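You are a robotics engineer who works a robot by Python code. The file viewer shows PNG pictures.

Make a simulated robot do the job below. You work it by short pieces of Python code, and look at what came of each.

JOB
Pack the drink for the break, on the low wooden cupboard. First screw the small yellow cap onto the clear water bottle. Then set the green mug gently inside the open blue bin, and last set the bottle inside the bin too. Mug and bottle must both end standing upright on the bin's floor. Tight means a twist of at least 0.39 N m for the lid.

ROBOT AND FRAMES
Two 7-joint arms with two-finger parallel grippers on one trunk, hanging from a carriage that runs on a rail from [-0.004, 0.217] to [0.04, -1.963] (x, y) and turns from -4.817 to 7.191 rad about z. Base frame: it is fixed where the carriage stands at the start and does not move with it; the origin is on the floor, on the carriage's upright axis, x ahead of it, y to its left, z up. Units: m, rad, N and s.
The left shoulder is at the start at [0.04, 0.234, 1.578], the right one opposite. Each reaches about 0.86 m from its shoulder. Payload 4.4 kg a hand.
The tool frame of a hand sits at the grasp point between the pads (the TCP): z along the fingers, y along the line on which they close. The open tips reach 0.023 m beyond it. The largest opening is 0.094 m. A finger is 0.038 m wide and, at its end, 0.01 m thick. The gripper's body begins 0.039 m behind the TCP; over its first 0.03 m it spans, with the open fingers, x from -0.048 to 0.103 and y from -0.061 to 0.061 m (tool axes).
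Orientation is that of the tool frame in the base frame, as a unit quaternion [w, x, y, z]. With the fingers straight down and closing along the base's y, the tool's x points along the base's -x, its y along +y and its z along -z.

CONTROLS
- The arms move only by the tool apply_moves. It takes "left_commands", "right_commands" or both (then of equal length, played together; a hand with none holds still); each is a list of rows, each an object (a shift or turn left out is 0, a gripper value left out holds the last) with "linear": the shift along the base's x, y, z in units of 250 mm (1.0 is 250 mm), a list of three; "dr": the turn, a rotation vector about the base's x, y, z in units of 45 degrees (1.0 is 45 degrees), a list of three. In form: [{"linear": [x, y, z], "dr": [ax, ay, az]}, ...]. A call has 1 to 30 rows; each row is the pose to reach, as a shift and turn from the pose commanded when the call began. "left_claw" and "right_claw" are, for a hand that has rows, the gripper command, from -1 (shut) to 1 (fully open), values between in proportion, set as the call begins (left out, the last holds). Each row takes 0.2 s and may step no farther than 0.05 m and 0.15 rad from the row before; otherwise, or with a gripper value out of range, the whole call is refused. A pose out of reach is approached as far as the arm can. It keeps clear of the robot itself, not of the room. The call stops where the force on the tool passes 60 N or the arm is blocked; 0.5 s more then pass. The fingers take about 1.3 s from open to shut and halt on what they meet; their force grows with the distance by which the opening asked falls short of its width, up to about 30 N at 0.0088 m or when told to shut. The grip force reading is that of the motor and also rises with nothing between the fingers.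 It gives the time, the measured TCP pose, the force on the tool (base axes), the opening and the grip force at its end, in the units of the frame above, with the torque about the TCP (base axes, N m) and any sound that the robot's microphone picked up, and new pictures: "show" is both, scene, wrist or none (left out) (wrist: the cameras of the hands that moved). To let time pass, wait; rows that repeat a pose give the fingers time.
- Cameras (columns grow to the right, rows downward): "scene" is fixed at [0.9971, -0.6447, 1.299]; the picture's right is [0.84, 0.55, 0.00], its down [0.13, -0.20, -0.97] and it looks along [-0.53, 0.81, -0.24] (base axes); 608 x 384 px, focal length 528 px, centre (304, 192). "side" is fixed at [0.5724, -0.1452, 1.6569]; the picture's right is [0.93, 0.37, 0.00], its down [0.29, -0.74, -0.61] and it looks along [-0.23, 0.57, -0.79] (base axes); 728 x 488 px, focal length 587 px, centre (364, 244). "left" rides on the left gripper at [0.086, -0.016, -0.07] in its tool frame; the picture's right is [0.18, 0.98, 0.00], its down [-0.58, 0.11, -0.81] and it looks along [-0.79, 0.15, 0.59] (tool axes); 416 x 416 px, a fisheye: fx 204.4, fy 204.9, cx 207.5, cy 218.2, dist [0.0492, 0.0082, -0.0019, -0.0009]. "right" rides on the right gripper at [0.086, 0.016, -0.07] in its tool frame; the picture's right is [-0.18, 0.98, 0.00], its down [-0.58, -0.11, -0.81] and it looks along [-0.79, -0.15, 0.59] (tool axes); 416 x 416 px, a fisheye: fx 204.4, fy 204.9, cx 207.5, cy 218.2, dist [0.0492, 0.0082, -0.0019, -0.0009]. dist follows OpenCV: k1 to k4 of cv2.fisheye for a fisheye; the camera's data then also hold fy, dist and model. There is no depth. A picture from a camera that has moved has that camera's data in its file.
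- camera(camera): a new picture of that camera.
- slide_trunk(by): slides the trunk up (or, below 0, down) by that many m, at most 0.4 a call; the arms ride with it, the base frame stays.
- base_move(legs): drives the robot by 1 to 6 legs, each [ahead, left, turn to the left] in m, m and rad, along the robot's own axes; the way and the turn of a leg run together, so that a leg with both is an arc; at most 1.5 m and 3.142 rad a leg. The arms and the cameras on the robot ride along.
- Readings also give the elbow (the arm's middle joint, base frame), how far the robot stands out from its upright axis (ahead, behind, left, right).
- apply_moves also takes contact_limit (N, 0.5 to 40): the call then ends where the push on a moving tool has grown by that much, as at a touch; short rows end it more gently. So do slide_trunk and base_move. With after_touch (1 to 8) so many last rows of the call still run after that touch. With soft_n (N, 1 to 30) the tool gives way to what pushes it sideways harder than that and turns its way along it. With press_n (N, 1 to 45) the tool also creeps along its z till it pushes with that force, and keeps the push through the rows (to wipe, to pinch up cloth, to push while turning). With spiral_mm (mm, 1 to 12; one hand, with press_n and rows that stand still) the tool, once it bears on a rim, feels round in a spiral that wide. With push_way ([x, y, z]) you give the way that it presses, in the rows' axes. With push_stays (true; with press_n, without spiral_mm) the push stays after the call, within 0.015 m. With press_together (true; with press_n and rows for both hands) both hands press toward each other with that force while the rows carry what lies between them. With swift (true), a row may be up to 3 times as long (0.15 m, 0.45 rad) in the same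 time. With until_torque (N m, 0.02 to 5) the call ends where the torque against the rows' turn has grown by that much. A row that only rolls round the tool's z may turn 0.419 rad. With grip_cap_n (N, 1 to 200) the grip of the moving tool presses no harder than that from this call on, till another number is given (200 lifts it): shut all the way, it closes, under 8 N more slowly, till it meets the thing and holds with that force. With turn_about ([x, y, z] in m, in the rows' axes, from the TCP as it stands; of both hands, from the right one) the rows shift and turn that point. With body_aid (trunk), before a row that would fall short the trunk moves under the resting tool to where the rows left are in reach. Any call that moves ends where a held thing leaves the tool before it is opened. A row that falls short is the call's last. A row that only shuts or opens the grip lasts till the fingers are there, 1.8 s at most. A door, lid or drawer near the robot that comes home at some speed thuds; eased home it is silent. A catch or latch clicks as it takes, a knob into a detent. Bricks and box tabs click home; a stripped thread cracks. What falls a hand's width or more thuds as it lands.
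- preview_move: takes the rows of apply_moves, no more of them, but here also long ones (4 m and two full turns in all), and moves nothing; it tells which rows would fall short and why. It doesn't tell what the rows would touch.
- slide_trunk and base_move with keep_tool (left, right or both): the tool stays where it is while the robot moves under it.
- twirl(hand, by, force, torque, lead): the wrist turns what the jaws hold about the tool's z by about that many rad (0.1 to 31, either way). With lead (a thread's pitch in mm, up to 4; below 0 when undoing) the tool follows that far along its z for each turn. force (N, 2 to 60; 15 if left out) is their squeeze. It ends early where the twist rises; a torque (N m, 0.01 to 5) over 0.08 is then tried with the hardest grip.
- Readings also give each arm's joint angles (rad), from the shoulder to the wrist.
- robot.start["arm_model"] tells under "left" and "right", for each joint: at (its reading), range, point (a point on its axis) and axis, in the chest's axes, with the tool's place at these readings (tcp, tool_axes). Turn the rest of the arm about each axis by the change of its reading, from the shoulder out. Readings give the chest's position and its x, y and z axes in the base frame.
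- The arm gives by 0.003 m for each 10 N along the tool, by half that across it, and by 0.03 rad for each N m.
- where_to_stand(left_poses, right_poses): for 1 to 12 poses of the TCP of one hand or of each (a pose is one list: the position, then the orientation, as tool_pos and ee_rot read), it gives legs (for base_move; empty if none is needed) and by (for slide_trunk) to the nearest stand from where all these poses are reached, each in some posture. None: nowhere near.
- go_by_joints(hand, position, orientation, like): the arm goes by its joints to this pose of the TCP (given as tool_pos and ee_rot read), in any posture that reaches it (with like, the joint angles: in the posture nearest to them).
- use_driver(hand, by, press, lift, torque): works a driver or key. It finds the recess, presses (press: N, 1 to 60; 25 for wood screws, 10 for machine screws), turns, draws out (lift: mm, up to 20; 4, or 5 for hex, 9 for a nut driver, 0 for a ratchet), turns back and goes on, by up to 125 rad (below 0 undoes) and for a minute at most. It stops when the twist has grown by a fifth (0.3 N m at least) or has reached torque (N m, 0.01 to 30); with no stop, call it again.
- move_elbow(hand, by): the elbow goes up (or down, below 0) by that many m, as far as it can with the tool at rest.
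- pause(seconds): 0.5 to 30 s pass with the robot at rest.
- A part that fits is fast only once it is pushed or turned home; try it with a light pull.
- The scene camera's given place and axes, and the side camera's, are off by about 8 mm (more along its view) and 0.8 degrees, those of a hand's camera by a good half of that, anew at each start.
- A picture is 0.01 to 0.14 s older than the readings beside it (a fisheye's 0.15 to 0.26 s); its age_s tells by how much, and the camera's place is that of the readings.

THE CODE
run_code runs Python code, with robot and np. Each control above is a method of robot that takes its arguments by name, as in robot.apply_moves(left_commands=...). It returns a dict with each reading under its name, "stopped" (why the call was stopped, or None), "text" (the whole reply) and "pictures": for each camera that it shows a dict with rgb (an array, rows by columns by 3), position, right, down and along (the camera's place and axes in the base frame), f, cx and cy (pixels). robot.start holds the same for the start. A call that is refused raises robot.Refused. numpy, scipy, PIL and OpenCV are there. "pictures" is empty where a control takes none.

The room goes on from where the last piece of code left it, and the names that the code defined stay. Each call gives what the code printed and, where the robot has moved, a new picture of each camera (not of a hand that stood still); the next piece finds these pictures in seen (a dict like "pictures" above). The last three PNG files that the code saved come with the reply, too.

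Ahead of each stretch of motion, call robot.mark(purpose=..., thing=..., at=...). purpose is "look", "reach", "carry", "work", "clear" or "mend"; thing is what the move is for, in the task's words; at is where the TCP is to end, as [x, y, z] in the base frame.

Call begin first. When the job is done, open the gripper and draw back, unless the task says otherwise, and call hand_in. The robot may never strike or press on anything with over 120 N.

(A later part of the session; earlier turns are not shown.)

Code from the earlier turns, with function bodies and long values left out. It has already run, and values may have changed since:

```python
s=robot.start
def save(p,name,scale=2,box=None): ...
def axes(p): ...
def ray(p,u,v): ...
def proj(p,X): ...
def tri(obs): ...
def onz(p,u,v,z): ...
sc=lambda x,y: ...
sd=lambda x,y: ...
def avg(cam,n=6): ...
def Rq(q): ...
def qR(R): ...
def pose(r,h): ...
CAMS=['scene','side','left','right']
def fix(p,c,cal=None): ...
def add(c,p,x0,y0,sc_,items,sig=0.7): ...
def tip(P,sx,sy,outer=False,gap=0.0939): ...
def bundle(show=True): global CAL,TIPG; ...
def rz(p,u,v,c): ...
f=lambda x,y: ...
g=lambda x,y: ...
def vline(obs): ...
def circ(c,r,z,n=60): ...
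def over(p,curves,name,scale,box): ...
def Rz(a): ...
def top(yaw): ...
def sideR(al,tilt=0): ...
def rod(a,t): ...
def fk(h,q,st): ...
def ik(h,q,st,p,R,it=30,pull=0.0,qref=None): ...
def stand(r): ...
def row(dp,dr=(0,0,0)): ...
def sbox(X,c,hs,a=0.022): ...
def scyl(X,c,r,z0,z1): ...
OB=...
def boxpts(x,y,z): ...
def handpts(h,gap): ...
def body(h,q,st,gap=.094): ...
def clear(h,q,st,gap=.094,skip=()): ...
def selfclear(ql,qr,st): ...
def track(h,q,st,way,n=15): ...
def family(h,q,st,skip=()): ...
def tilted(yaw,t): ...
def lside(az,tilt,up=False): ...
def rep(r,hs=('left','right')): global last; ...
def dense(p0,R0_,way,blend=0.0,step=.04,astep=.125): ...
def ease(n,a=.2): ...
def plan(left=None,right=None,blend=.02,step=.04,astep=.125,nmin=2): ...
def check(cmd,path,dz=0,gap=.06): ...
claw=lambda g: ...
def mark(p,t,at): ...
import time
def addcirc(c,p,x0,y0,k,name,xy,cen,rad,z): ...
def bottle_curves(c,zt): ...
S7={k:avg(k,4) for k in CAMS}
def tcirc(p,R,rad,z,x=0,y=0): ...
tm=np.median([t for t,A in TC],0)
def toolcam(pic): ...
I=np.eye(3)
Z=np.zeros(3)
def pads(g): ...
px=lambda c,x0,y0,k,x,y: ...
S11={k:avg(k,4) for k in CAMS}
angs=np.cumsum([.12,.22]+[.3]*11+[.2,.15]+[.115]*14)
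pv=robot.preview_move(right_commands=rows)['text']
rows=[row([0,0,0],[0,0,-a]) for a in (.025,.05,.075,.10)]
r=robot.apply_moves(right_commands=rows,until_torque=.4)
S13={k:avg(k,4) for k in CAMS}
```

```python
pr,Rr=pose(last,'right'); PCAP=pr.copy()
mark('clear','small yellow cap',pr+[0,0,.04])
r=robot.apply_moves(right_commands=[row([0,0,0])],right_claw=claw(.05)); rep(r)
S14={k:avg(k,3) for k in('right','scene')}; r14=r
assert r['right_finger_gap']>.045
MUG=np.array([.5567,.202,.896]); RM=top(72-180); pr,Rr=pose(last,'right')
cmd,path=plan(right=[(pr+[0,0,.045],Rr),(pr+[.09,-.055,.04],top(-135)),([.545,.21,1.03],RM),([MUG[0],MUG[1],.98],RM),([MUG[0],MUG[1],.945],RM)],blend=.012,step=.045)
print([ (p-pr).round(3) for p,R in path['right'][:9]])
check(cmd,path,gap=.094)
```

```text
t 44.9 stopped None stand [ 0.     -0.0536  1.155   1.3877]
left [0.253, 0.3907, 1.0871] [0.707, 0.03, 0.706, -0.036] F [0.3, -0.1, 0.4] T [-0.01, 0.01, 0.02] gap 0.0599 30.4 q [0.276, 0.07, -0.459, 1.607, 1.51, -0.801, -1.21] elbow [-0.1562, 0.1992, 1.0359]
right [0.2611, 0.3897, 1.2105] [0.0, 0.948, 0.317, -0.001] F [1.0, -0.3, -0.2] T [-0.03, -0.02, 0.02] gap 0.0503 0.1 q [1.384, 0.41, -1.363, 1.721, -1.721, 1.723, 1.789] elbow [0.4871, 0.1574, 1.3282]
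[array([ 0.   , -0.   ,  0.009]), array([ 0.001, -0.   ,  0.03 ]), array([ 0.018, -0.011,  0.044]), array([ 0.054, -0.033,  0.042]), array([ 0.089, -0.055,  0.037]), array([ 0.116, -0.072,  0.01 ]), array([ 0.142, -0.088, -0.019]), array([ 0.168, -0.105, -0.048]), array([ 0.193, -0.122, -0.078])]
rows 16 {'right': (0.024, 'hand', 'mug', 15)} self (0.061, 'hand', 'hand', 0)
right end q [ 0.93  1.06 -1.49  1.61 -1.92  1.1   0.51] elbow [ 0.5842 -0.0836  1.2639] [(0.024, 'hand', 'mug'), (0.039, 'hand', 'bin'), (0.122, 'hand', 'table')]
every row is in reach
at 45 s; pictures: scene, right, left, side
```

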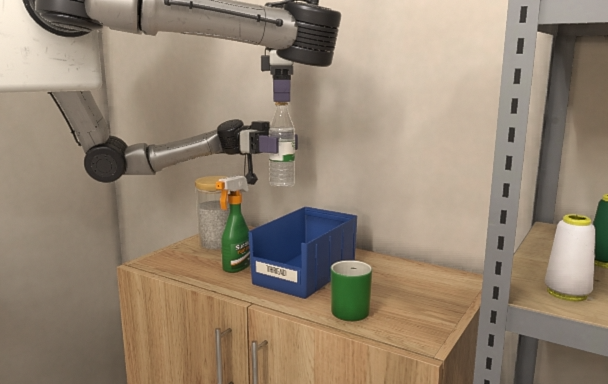

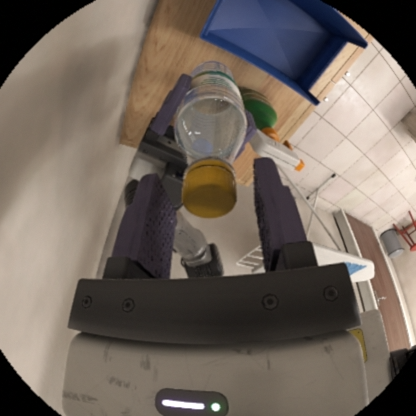

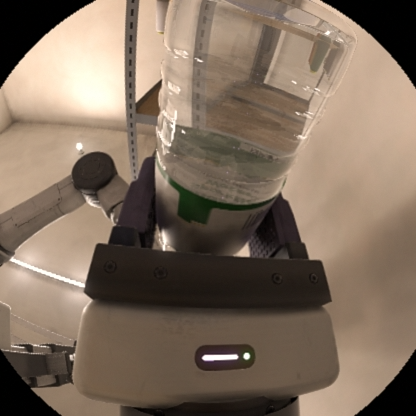

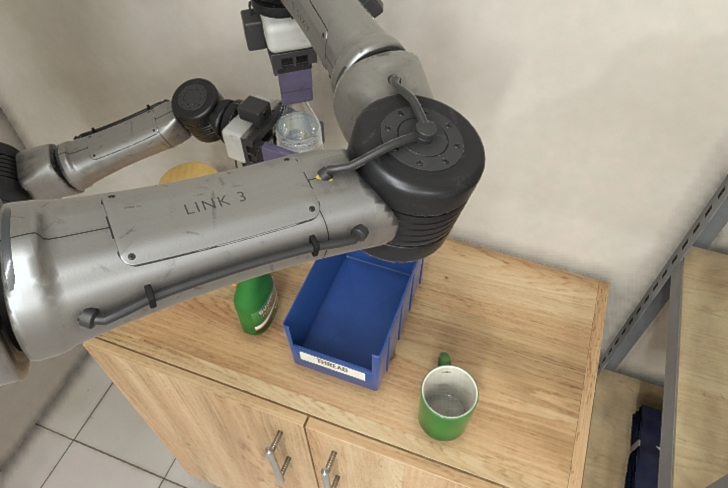

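```python
mark('reach','green mug',[MUG[0],MUG[1],.89])
r=robot.apply_moves(**cmd,right_claw=1); rep(r)
time.sleep(.3)
S15={k:avg(k,4) for k in CAMS}; r15=r
c=fix(S15['right'],'right'); ha=np.radians(108); hv=np.array([np.cos(ha),np.sin(ha),0])
cur=[circ(MUG,.04,MUG[2]),np.array([MUG+.04*hv-[0,0,.015],MUG+.073*hv-[0,0,.025],MUG+.073*hv-[0,0,.06]])]
over(c,cur,'a.png',4,(80,0,380,260)); over(fix(S15['scene'],'scene'),cur,'b.png',8,(300,200,410,330)); save(S15['side'],'c.png',14,(265,60,325,120))
```

```text
t 48.6 stopped None stand [ 0.0008 -0.0552  1.155   1.3872]
left [0.2533, 0.3908, 1.0873] [0.707, 0.031, 0.705, -0.039] F [0.4, 0.0, 0.1] T [0.02, 0.02, 0.02] gap 0.0599 30.0 q [0.278, 0.07, -0.459, 1.609, 1.508, -0.803, -1.206] elbow [-0.1568, 0.1988, 1.0357]
right [0.5551, 0.2038, 0.9457] [0.002, 0.809, 0.588, -0.002] F [0.7, -0.1, -0.5] T [-0.01, -0.01, -0.01] gap 0.094 0.1 q [0.955, 1.054, -1.525, 1.602, -1.911, 1.101, 0.518] elbow [0.5845, -0.0794, 1.2634]
at 49 s; pictures: scene, right, side, a.png, b.png, c.png
```

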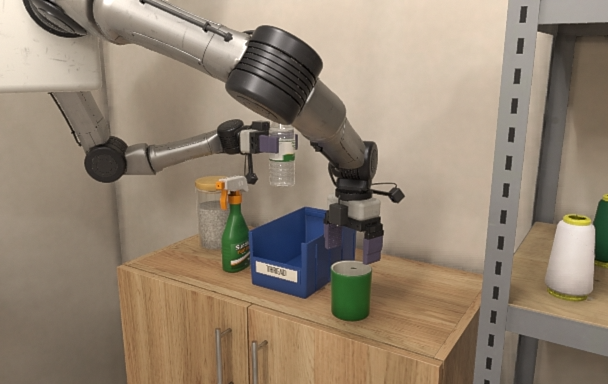

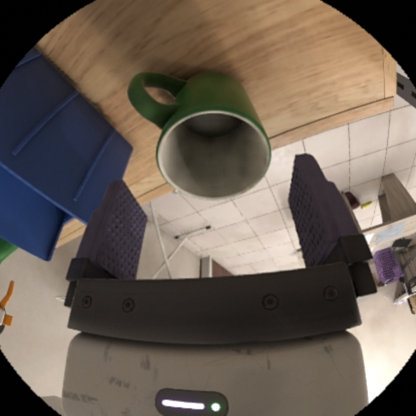

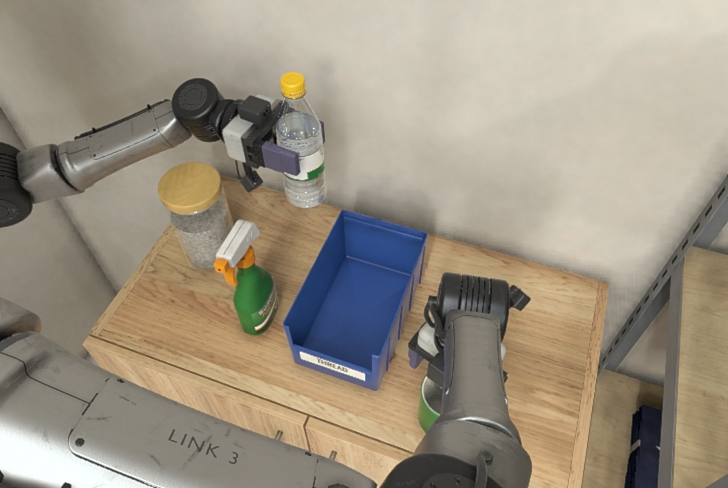

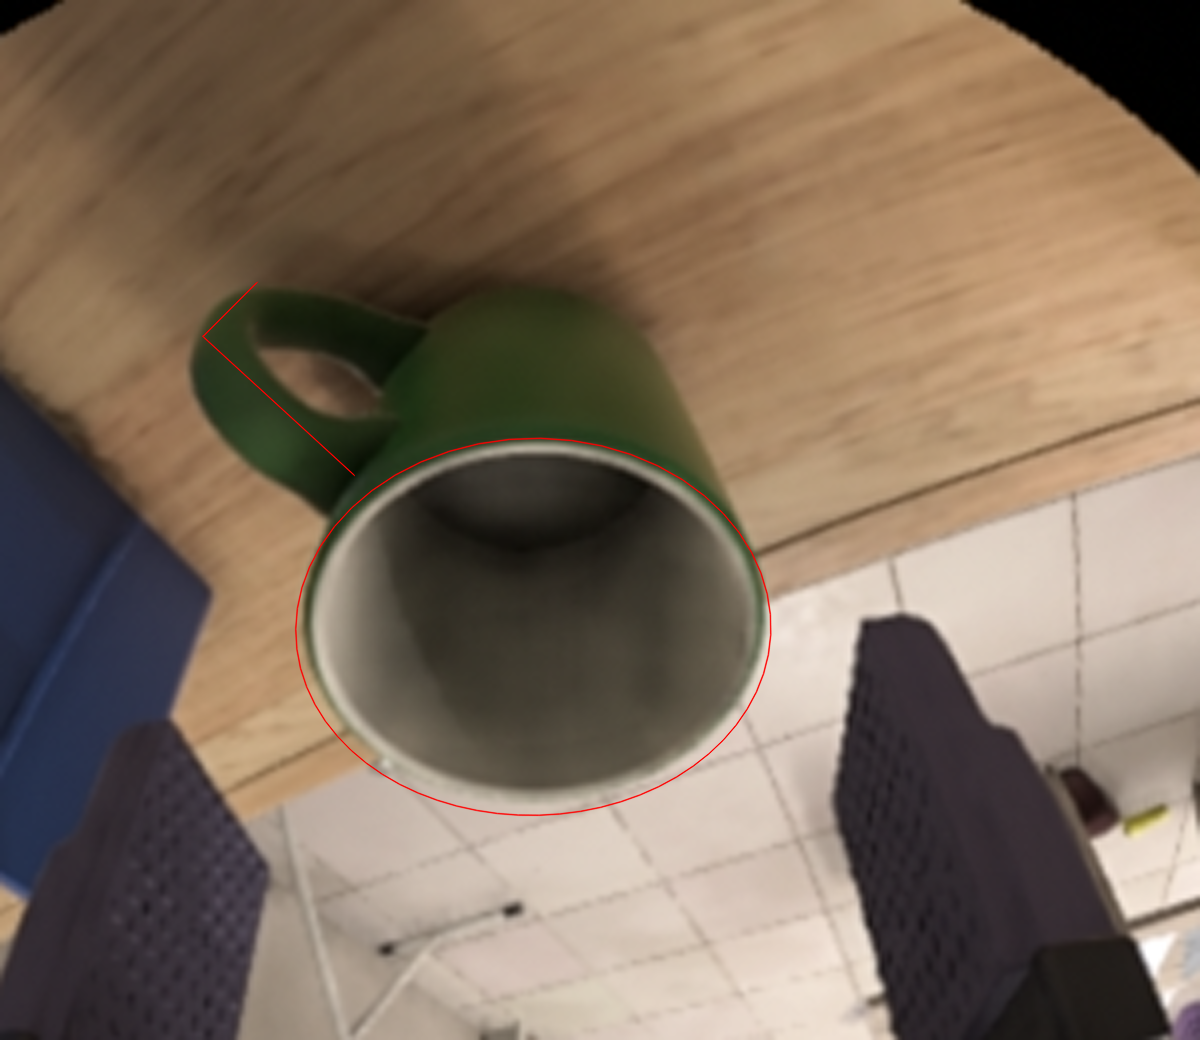

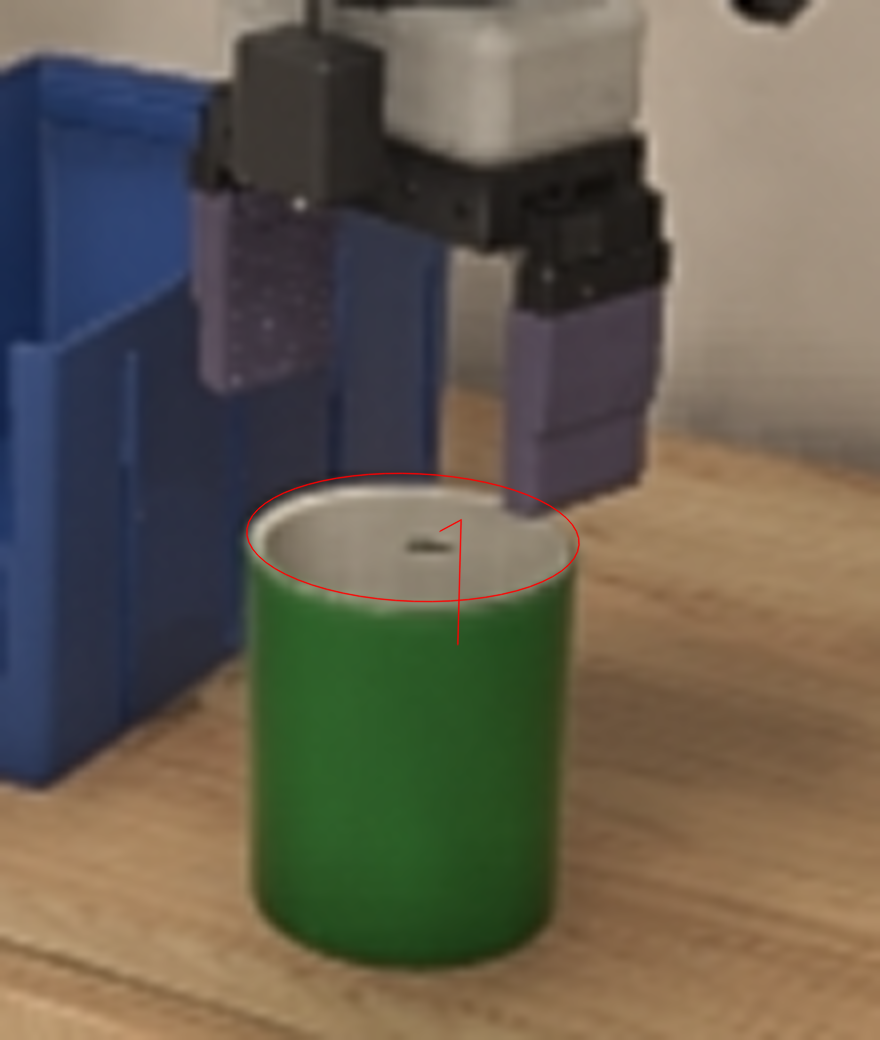

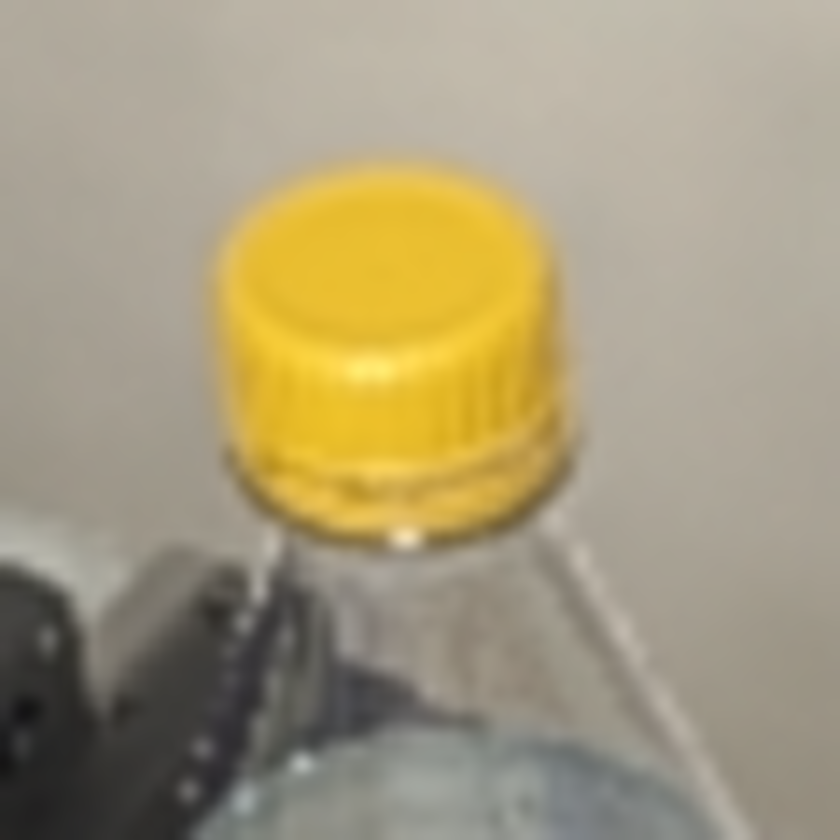

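```python
MUG=np.array([.5570,.2015,.895])
print(S15['right']['position']-pose(last,'right')[1]@tm)
cmd,path=plan(right=[([MUG[0],MUG[1],.892],RM)],step=.016)
r=robot.apply_moves(**cmd); rep(r,['right'])
assert not r['stopped'] and np.linalg.norm(r['right_force'])<3
r=robot.apply_moves(right_commands=[row([0,0,0])],right_claw=-1); rep(r,['right']); r16=r
S16={k:avg(k,3) for k in('right','scene')}
cd=fix(S7['side'],'side')
def rect(c,hx,hy,z): return np.array([[*(np.array(c)+Rz(.02)[:2,:2]@[a*hx,b*hy]),z] for a,b in[(-1,-1),(1,-1),(1,1),(-1,1),(-1,-1)]])
BINC=np.array([.3766,.3158]); MP=np.array([.378,.263]); BP=np.array([.380,.368])
over(cd,[rect(BINC,.073,.1153,.923),rect(BINC,.068,.110,.803),circ(MP,.038,.803),circ(BP,.032,.803)],'a.png',6,(270,200,440,400))
```

```text
[0.556  0.2053 0.9445]
t 50.0 stopped None stand [ 0.0008 -0.055   1.155   1.3884]
right [0.5575, 0.2011, 0.8942] [-0.003, 0.809, 0.588, 0.001] F [-0.5, 0.0, 0.6] T [0.0, 0.01, -0.03] gap 0.094 0.0 q [0.897, 0.986, -1.567, 1.473, -1.929, 0.983, 0.49] elbow [0.5754, -0.0673, 1.2413]
t 51.1 stopped None stand [ 0.0009 -0.055   1.155   1.3883]
right [0.5578, 0.2013, 0.894] [-0.004, 0.809, 0.588, 0.001] F [0.1, -0.5, -0.7] T [0.02, 0.0, 0.01] gap 0.0794 29.9 q [0.897, 0.984, -1.566, 1.471, -1.927, 0.983, 0.489] elbow [0.5754, -0.0673, 1.2413]
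at 51 s; pictures: scene, right, side, a.png
```

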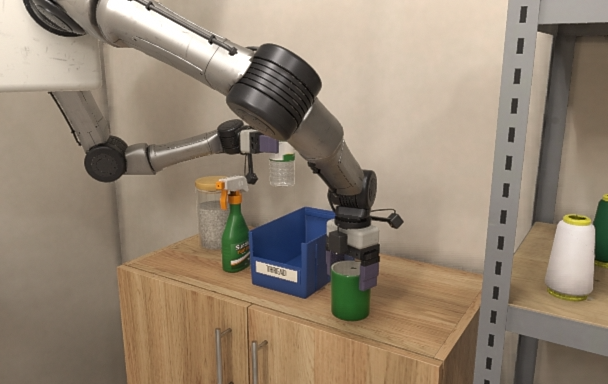

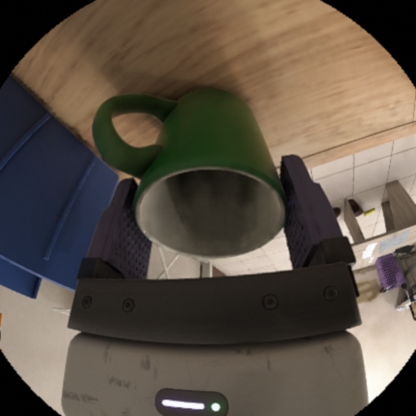

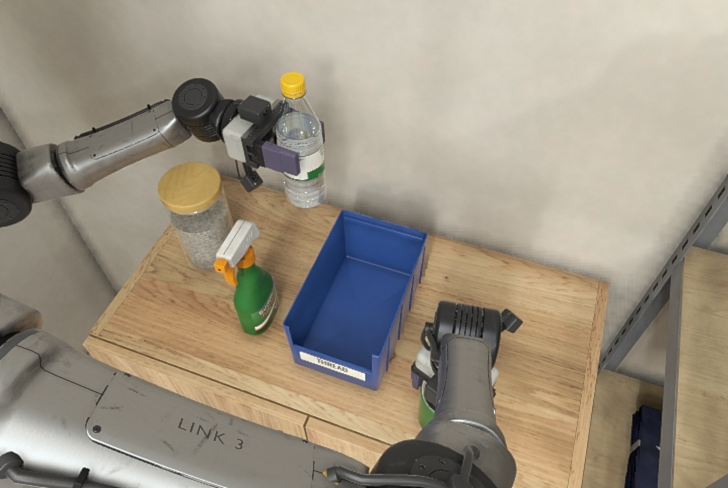

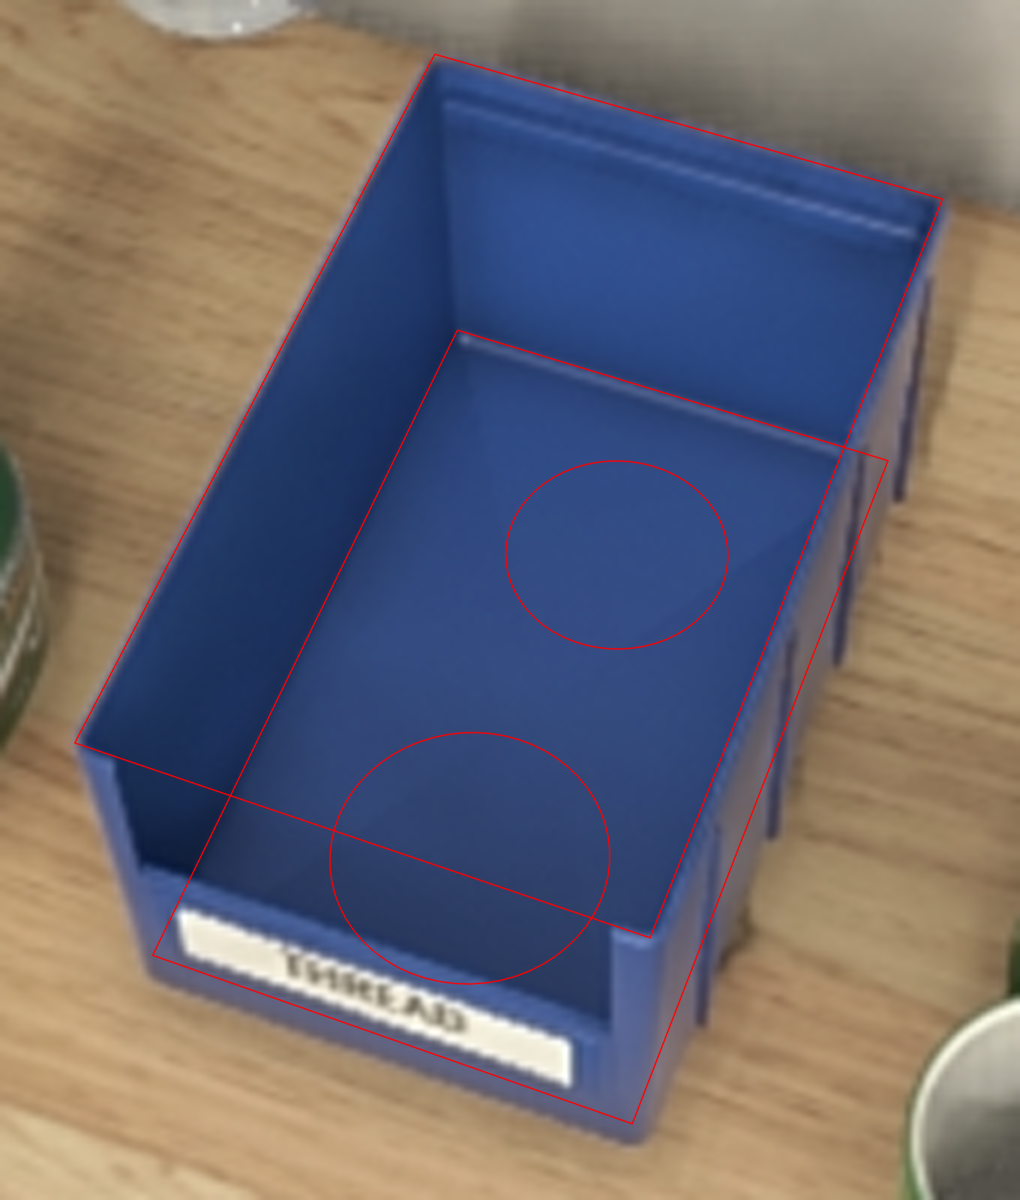

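```python
p,R=pose(last,'right'); RB=top(91-180)
cmd,path=plan(right=[(p+[0,0,.16],RM),([MP[0]+.012,MP[1]-.004,1.055],RB),([MP[0],MP[1],1.03],RB)],blend=.02,step=.035)
print(min(OB['bin'](np.vstack([circ(p_,.041,p_[2]-.096),p_+R_@np.array([.073*np.cos(.64),-.073*np.sin(.64),.07])])).min() for p_,R_ in path['right']))
check(cmd,path,gap=.08)
mark('carry','green mug',[*MP,.897])
r=robot.apply_moves(**cmd); rep(r)
time.sleep(.3)
S17={k:avg(k,3) for k in CAMS}; r17=r
p,R=pose(r,'right')
cur=[rect(BINC,.073,.1153,.923),circ(p,.04,p[2]+.001),circ(p,.036,p[2]-.092)]
over(fix(S17['right'],'right'),cur,'a.png',3,(40,0,400,290)); over(fix(S17['scene'],'scene'),cur,'b.png',6,(230,130,380,310))
```

```text
0.014124147973174905
rows 13 {'right': (-0.001, 'hand', 'mug', 0)} self (0.062, 'hand', 'hand', 12)
right end q [ 1.1   0.84 -1.55  1.94 -1.99  1.38  0.7 ] elbow [0.5661 0.0058 1.2657] [(0.051, 'hand', 'spray'), (0.081, 'hand', 'bin'), (0.141, 'hand', 'mug')]
every row is in reach
t 53.0 stopped stopped in row 7 (right hand): the held thing left the tool; the commanded pose is now the measured one stand [ 0.0008 -0.0551  1.155   1.3883]
left [0.2534, 0.3908, 1.0874] [0.707, 0.031, 0.705, -0.038] F [0.5, -0.6, 0.6] T [0.0, 0.01, 0.0] gap 0.0599 30.0 q [0.276, 0.068, -0.459, 1.606, 1.511, -0.803, -1.211] elbow [-0.1544, 0.2004, 1.0358]
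right [0.5396, 0.2077, 1.0497] [0.003, 0.802, 0.597, 0.003] F [0.1, -0.5, -0.2] T [0.01, -0.01, -0.02] gap 0.0132 0.1 q [1.086, 1.15, -1.461, 1.829, -1.861, 1.306, 0.581] elbow [0.5971, -0.0993, 1.3081]
at 53 s; pictures: scene, right, side, a.png, b.png
```

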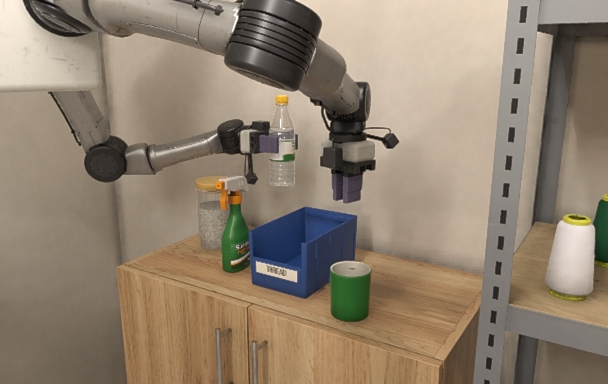

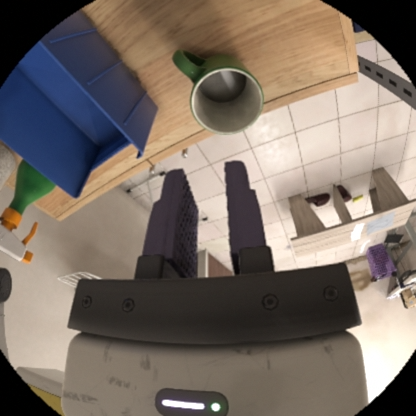

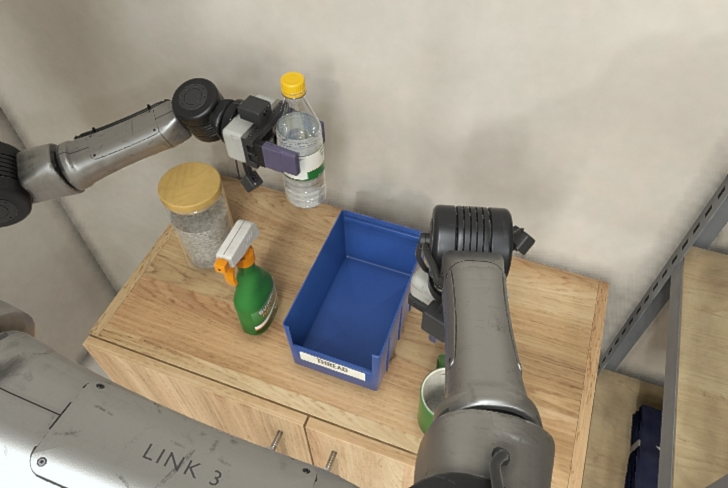

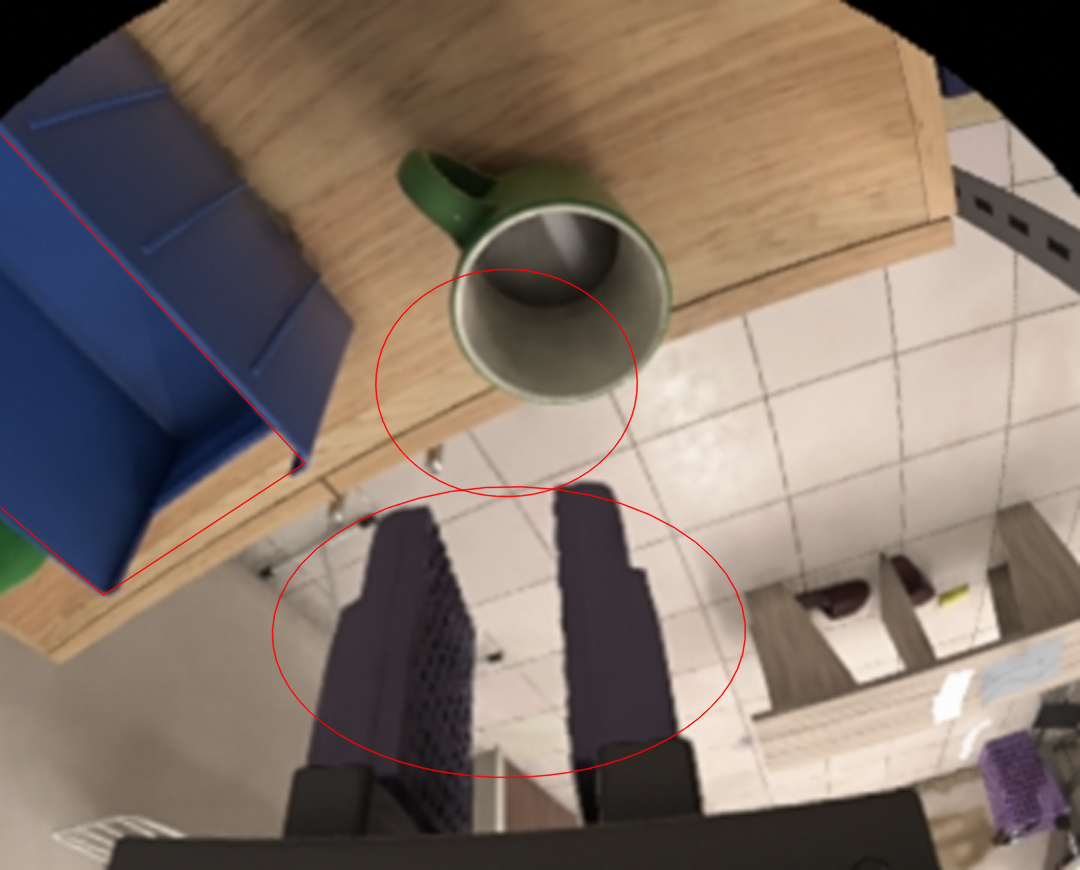

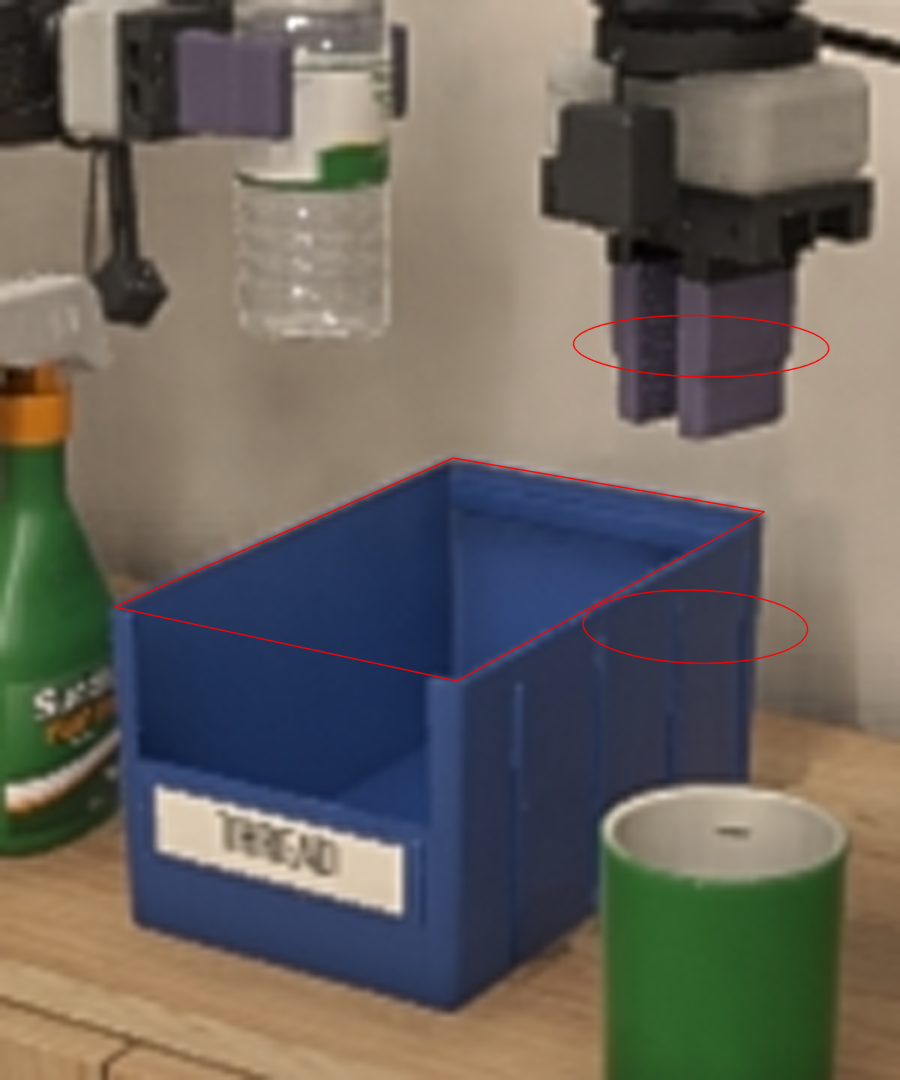

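```python
print(r17['text']); print(r16['text'])
c=fix(S17['right'],'right'); cs=fix(S17['scene'],'scene')
print(tri([px(c,40,0,3,560,303),px(cs,230,130,6,725,834)]))
tc=toolcam(S16['right'])
over(tc,[tcirc(Z,I,.0397,-.001),tcirc(Z,I,.036,.092)]+pads(.0794),'a.png',4,(70,60,360,300))
save(S16['scene'],'b.png',9,(305,215,405,330)); save(S17['right'],'c.png',9,(160,35,280,145))
```

```text
time_s: 53.0
left_tool_pos: [0.2534, 0.3908, 1.0874]
left_ee_rot: [0.707, 0.031, 0.705, -0.038]
left_force: [0.5, -0.6, 0.6]
left_torque: [0.0, 0.01, 0.0]
left_finger_gap: 0.0599
left_grip_force: 30.0
left_joint angles: [0.276, 0.068, -0.459, 1.606, 1.511, -0.803, -1.211]
left_elbow: [-0.1544, 0.2004, 1.0358]
right_tool_pos: [0.5396, 0.2077, 1.0497]
right_ee_rot: [0.003, 0.802, 0.597, 0.003]
right_force: [0.1, -0.5, -0.2]
right_torque: [0.01, -0.01, -0.02]
right_finger_gap: 0.0132
right_grip_force: 0.1
right_joint angles: [1.086, 1.15, -1.461, 1.829, -1.861, 1.306, 0.581]
right_elbow: [0.5971, -0.0993, 1.3081]
right joints allow a turn about the tool's z of: [2.443, -3.491]
trunk travel left (down, up): [-0.525, 0.245]
robot x, y, heading: [-0.0001, -0.0547, 1.155]
stands out: [0.575, 0.094, 0.313, 0.636]
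chest position: [0.0008, -0.0551, 1.3883]
chest axes: [[0.4063, 0.9137, -0.0002], [-0.9137, 0.4063, 0.0], [0.0001, 0.0002, 1.0]]
stopped in row 7 (right hand): the held thing left the tool; the commanded pose is now the measured one
time_s: 51.1
left_tool_pos: [0.2534, 0.3909, 1.0874]
left_ee_rot: [0.707, 0.03, 0.705, -0.037]
left_force: [-0.7, 1.3, 0.2]
left_mean force: [0.17, 0.21, -0.12]
left_torque: [-0.03, 0.02, -0.01]
left_finger_gap: 0.0599
left_grip_force: 30.2
left_joint angles: [0.276, 0.068, -0.459, 1.606, 1.511, -0.803, -1.211]
left_elbow: [-0.1544, 0.2004, 1.0358]
right_tool_pos: [0.5578, 0.2013, 0.894]
right_ee_rot: [-0.004, 0.809, 0.588, 0.001]
right_force: [0.1, -0.5, -0.7]
right_mean force: [0.33, -0.22, -0.1]
right_torque: [0.02, 0.0, 0.01]
right_finger_gap: 0.0794
right_grip_force: 29.9
right_joint angles: [0.897, 0.984, -1.566, 1.471, -1.927, 0.983, 0.489]
right_elbow: [0.5754, -0.0673, 1.2413]
right joints allow a turn about the tool's z of: [2.618, -3.491]
trunk travel left (down, up): [-0.525, 0.245]
robot x, y, heading: [-0.0001, -0.0547, 1.155]
stands out: [0.576, 0.094, 0.313, 0.597]
chest position: [0.0009, -0.055, 1.3883]
chest axes: [[0.4063, 0.9137, -0.0001], [-0.9137, 0.4063, 0.0], [0.0, 0.0001, 1.0]]
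(array([0.557 , 0.2003, 0.892 ]), [0.0008, 0.0008])
at 53 s; pictures: a.png, b.png, c.png
```

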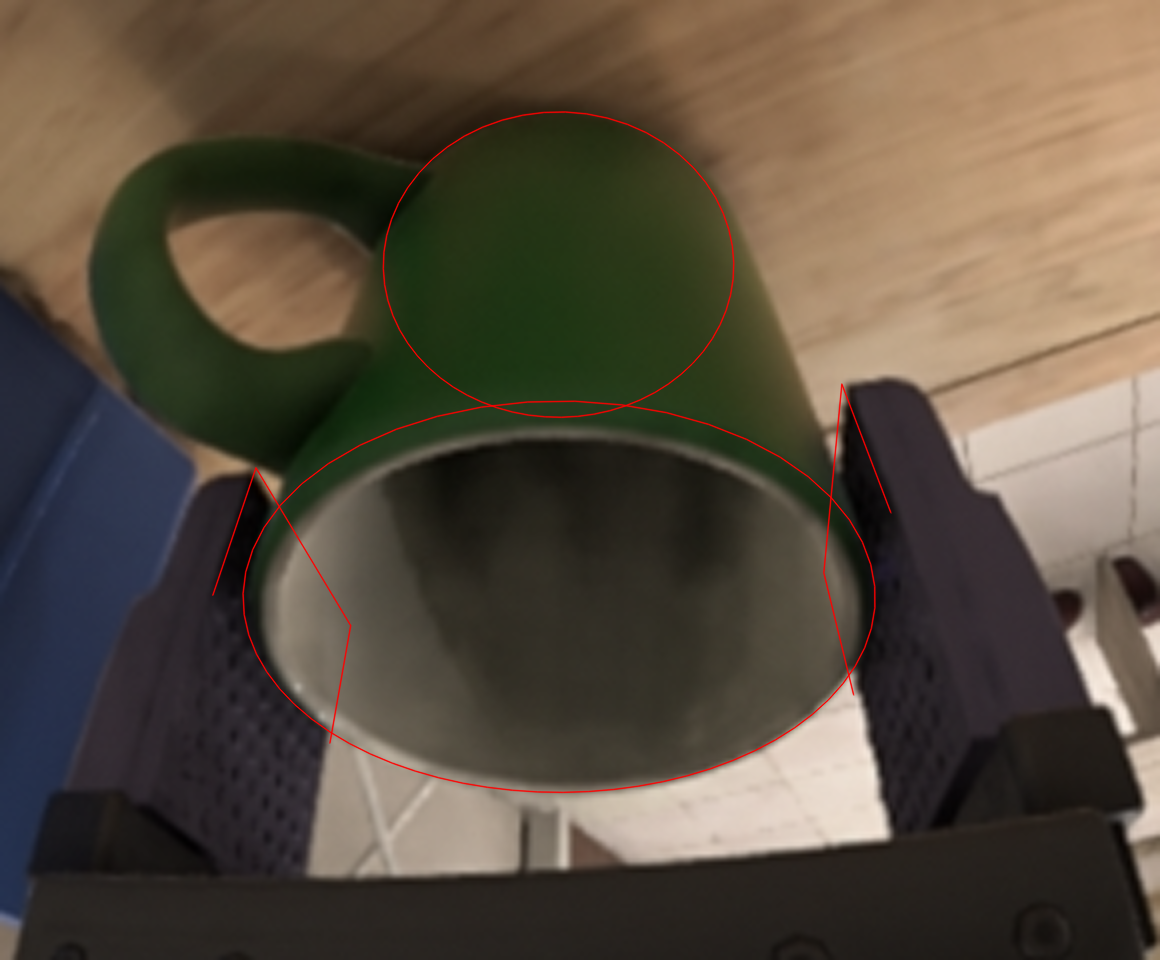

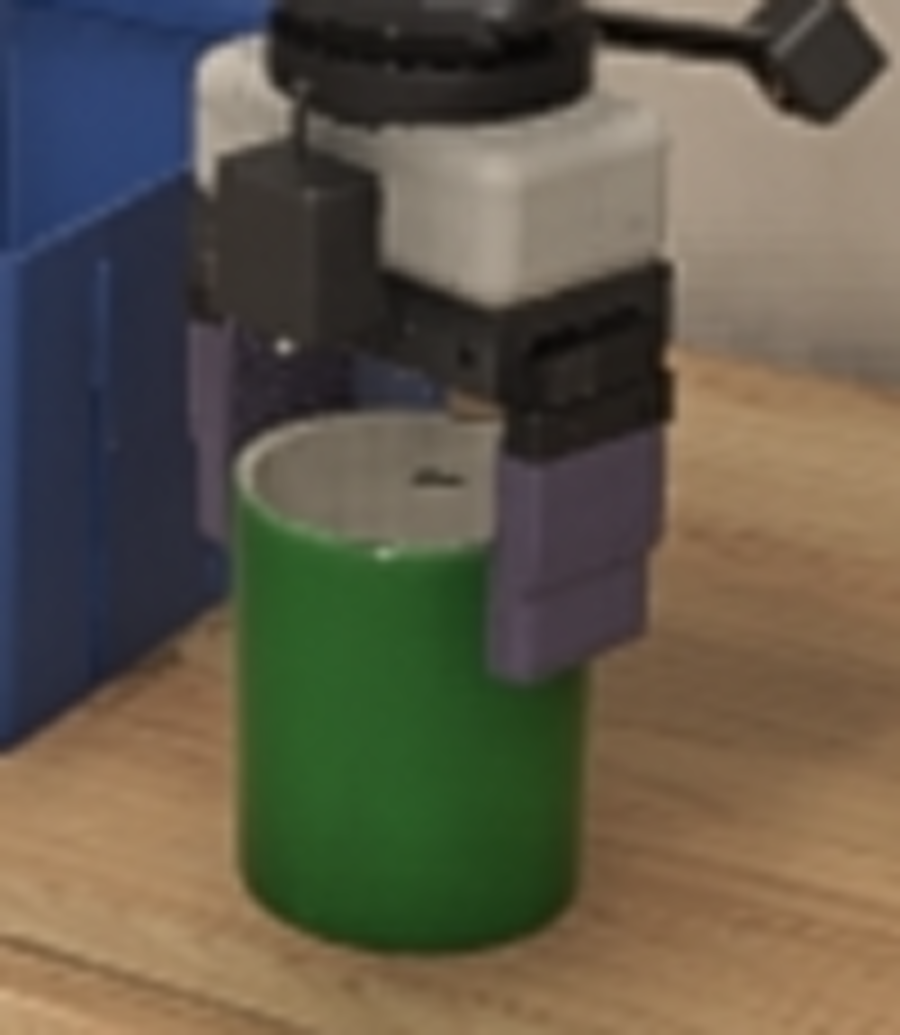

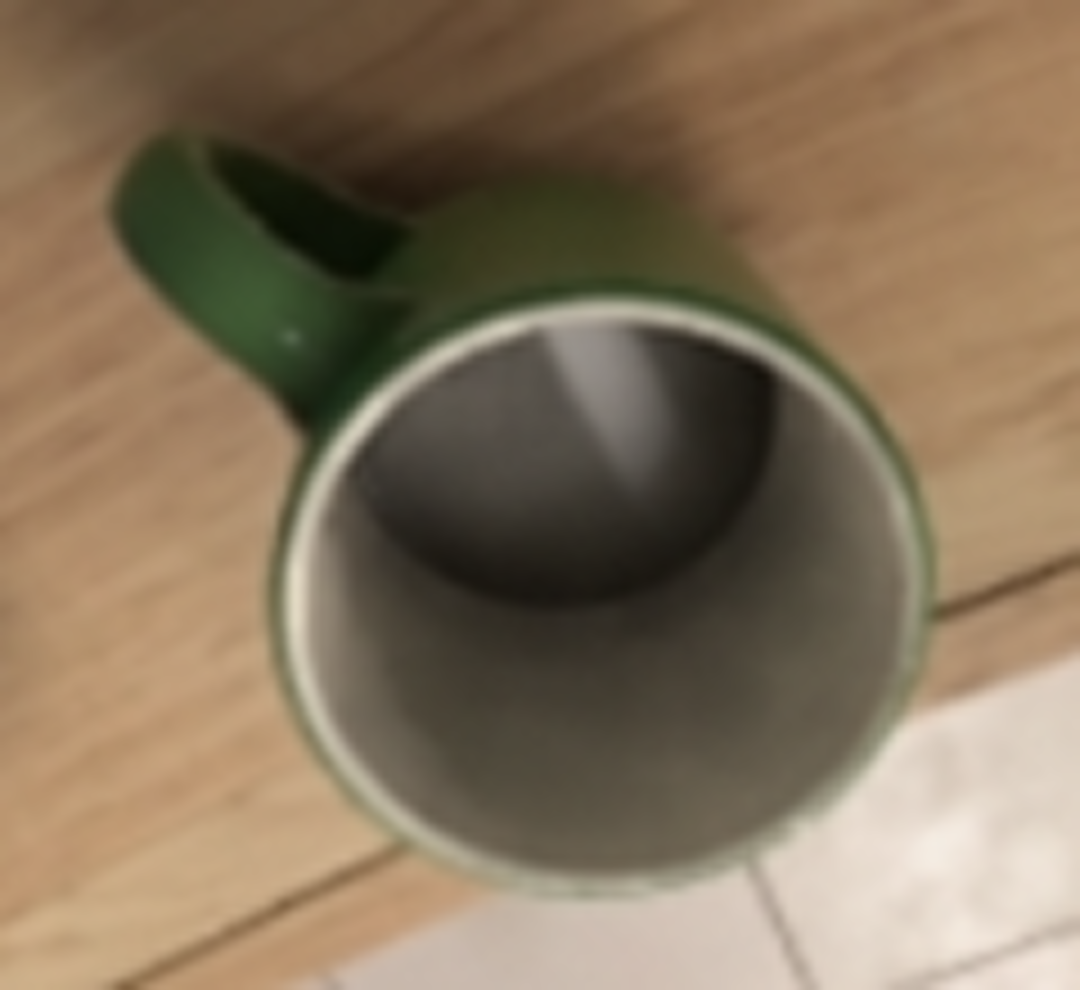

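```python
MUG=np.array([.5568,.2003,.894])
mark('mend','green mug',[MUG[0],MUG[1],.876])
cmd,path=plan(right=[([MUG[0],MUG[1],.97],RM),([MUG[0],MUG[1],.932],RM)],step=.02,nmin=8)
r=robot.apply_moves(**cmd,right_claw=1); rep(r,['right'])
time.sleep(.3)
S18={k:avg(k,3) for k in('right','scene')}
c=fix(S18['right'],'right'); print(S18['right']['position']-pose(last,'right')[1]@tm)
over(c,[circ(MUG,.039,MUG[2])],'a.png',4,(80,20,380,280))
```

```text
t 55.2 stopped None stand [ 0.0008 -0.0551  1.155   1.3883]
right [0.5579, 0.2, 0.933] [0.002, 0.809, 0.588, 0.0] F [1.2, -0.7, -0.8] T [0.0, 0.0, 0.03] gap 0.0936 0.1 q [0.911, 1.045, -1.501, 1.578, -1.934, 1.082, 0.51] elbow [0.5847, -0.0793, 1.2598]
[0.5572 0.2011 0.9335]
at 55 s; pictures: scene, right, side, a.png
```

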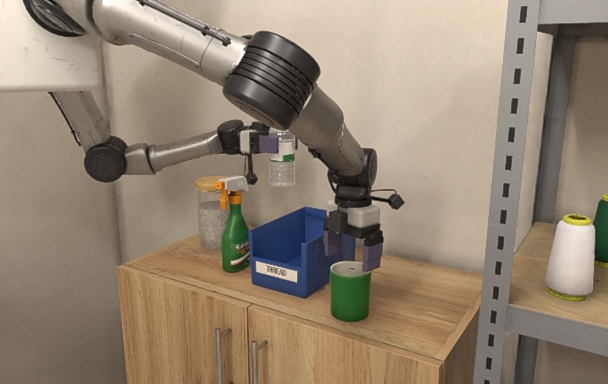

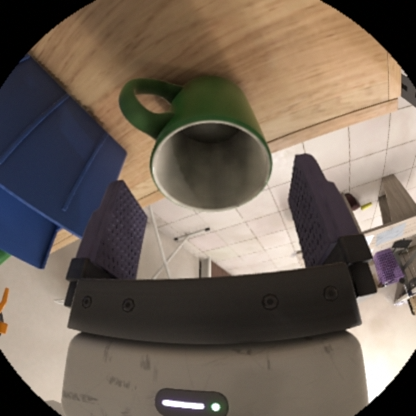

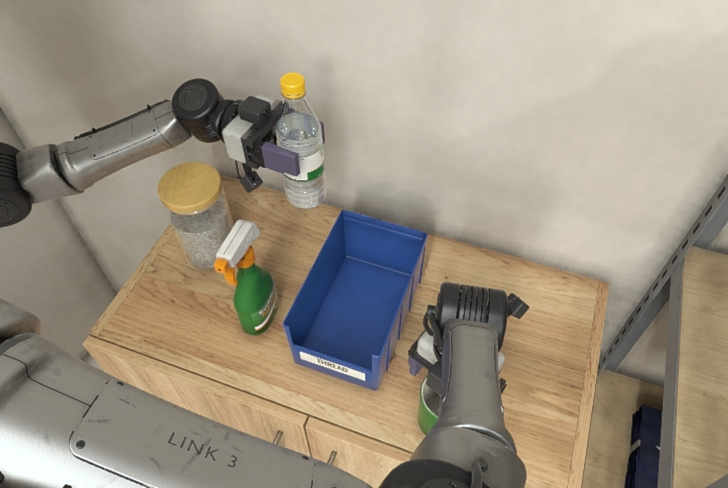

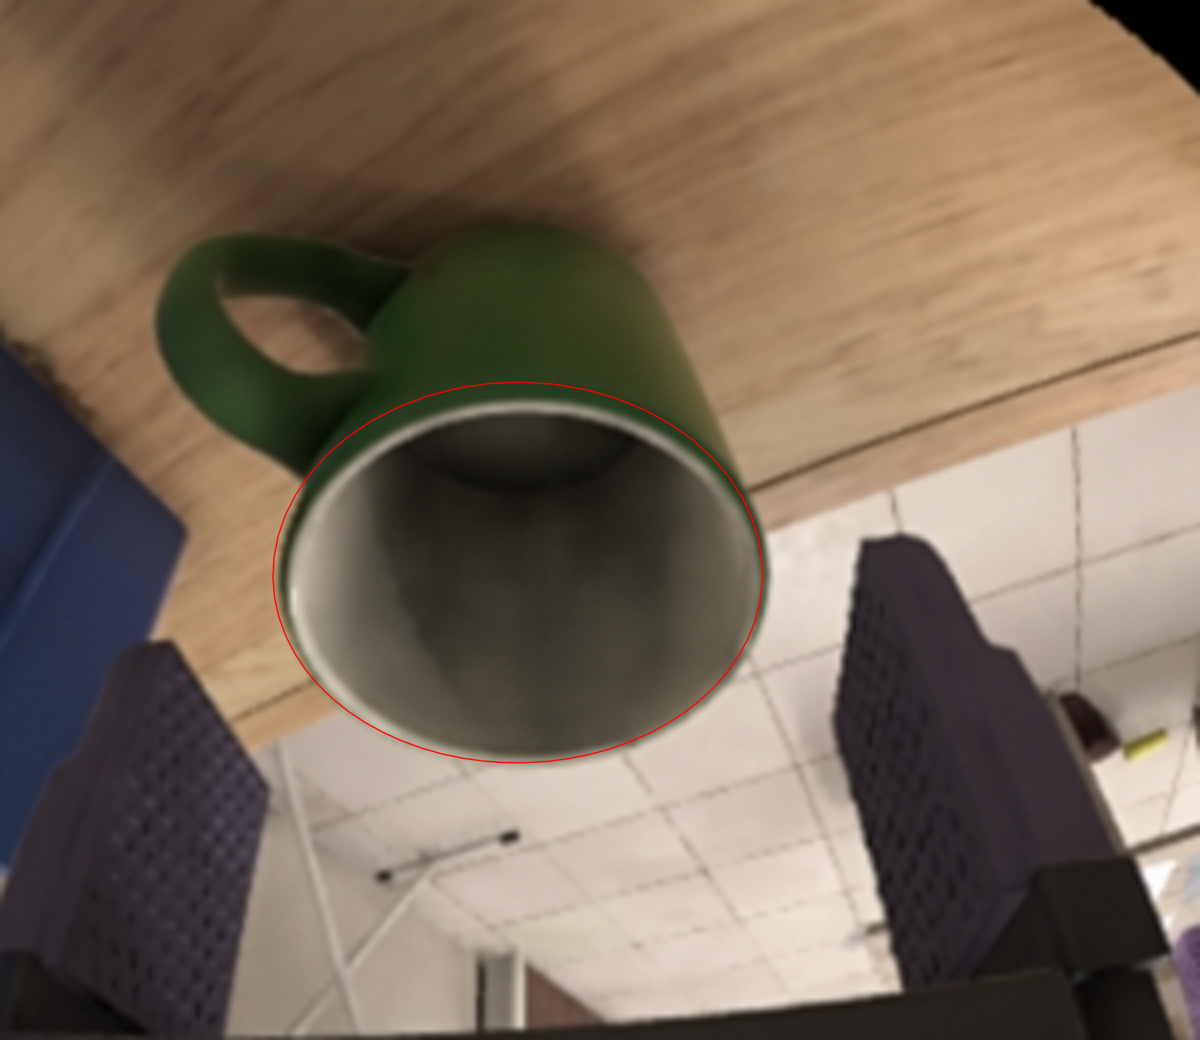

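```python
MUG=np.array([.5572,.1992,.894])
cmd,path=plan(right=[([MUG[0]+.0004,MUG[1]-.0005,.875],RM)],step=.016)
r=robot.apply_moves(**cmd); rep(r,['right'])
assert not r['stopped'] and np.linalg.norm(r['right_force'])<3
r=robot.apply_moves(right_commands=[row([0,0,0])],right_claw=-1); rep(r,['right']); r19=r
S19={k:avg(k,3) for k in('right','scene')}
r=robot.apply_moves(right_commands=[row([0,0,z]) for z in(.002,.005,.008,.011,.014)],right_claw=-1); rep(r,['right']); r20=r
S20={k:avg(k,3) for k in('right','scene')}
save(np.hstack([S19['right']['rgb'][50:320,60:360],S20['right']['rgb'][50:320,60:360]]),'a.png',2.5)
save(np.hstack([S19['scene']['rgb'][215:335,305:405],S20['scene']['rgb'][215:335,305:405]]),'b.png',7)
```

```text
t 56.6 stopped None stand [ 0.0017 -0.054   1.155   1.3878]
right [0.5567, 0.1999, 0.8759] [-0.003, 0.809, 0.588, 0.0] F [0.3, 0.2, -0.1] T [-0.02, 0.0, 0.01] gap 0.0936 0.0 q [0.85, 0.96, -1.543, 1.422, -1.937, 0.96, 0.468] elbow [0.5714, -0.0654, 1.231]
t 57.7 stopped None stand [ 0.0017 -0.0542  1.155   1.3878]
right [0.557, 0.1999, 0.8755] [-0.002, 0.809, 0.588, 0.0] F [0.5, -0.4, 0.8] T [0.0, -0.02, 0.0] gap 0.0795 30.0 q [0.85, 0.956, -1.543, 1.419, -1.937, 0.962, 0.466] elbow [0.5681, -0.0627, 1.2314]
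t 59.2 stopped None stand [ 0.0014 -0.0542  1.155   1.3878]
right [0.5563, 0.1984, 0.8883] [-0.003, 0.809, 0.588, -0.001] F [0.2, -0.2, -2.5] T [-0.03, 0.01, 0.0] gap 0.0795 29.9 q [0.866, 0.981, -1.536, 1.459, -1.936, 0.986, 0.476] elbow [0.5727, -0.0671, 1.2362]
at 59 s; pictures: scene, right, side, a.png, b.png
```

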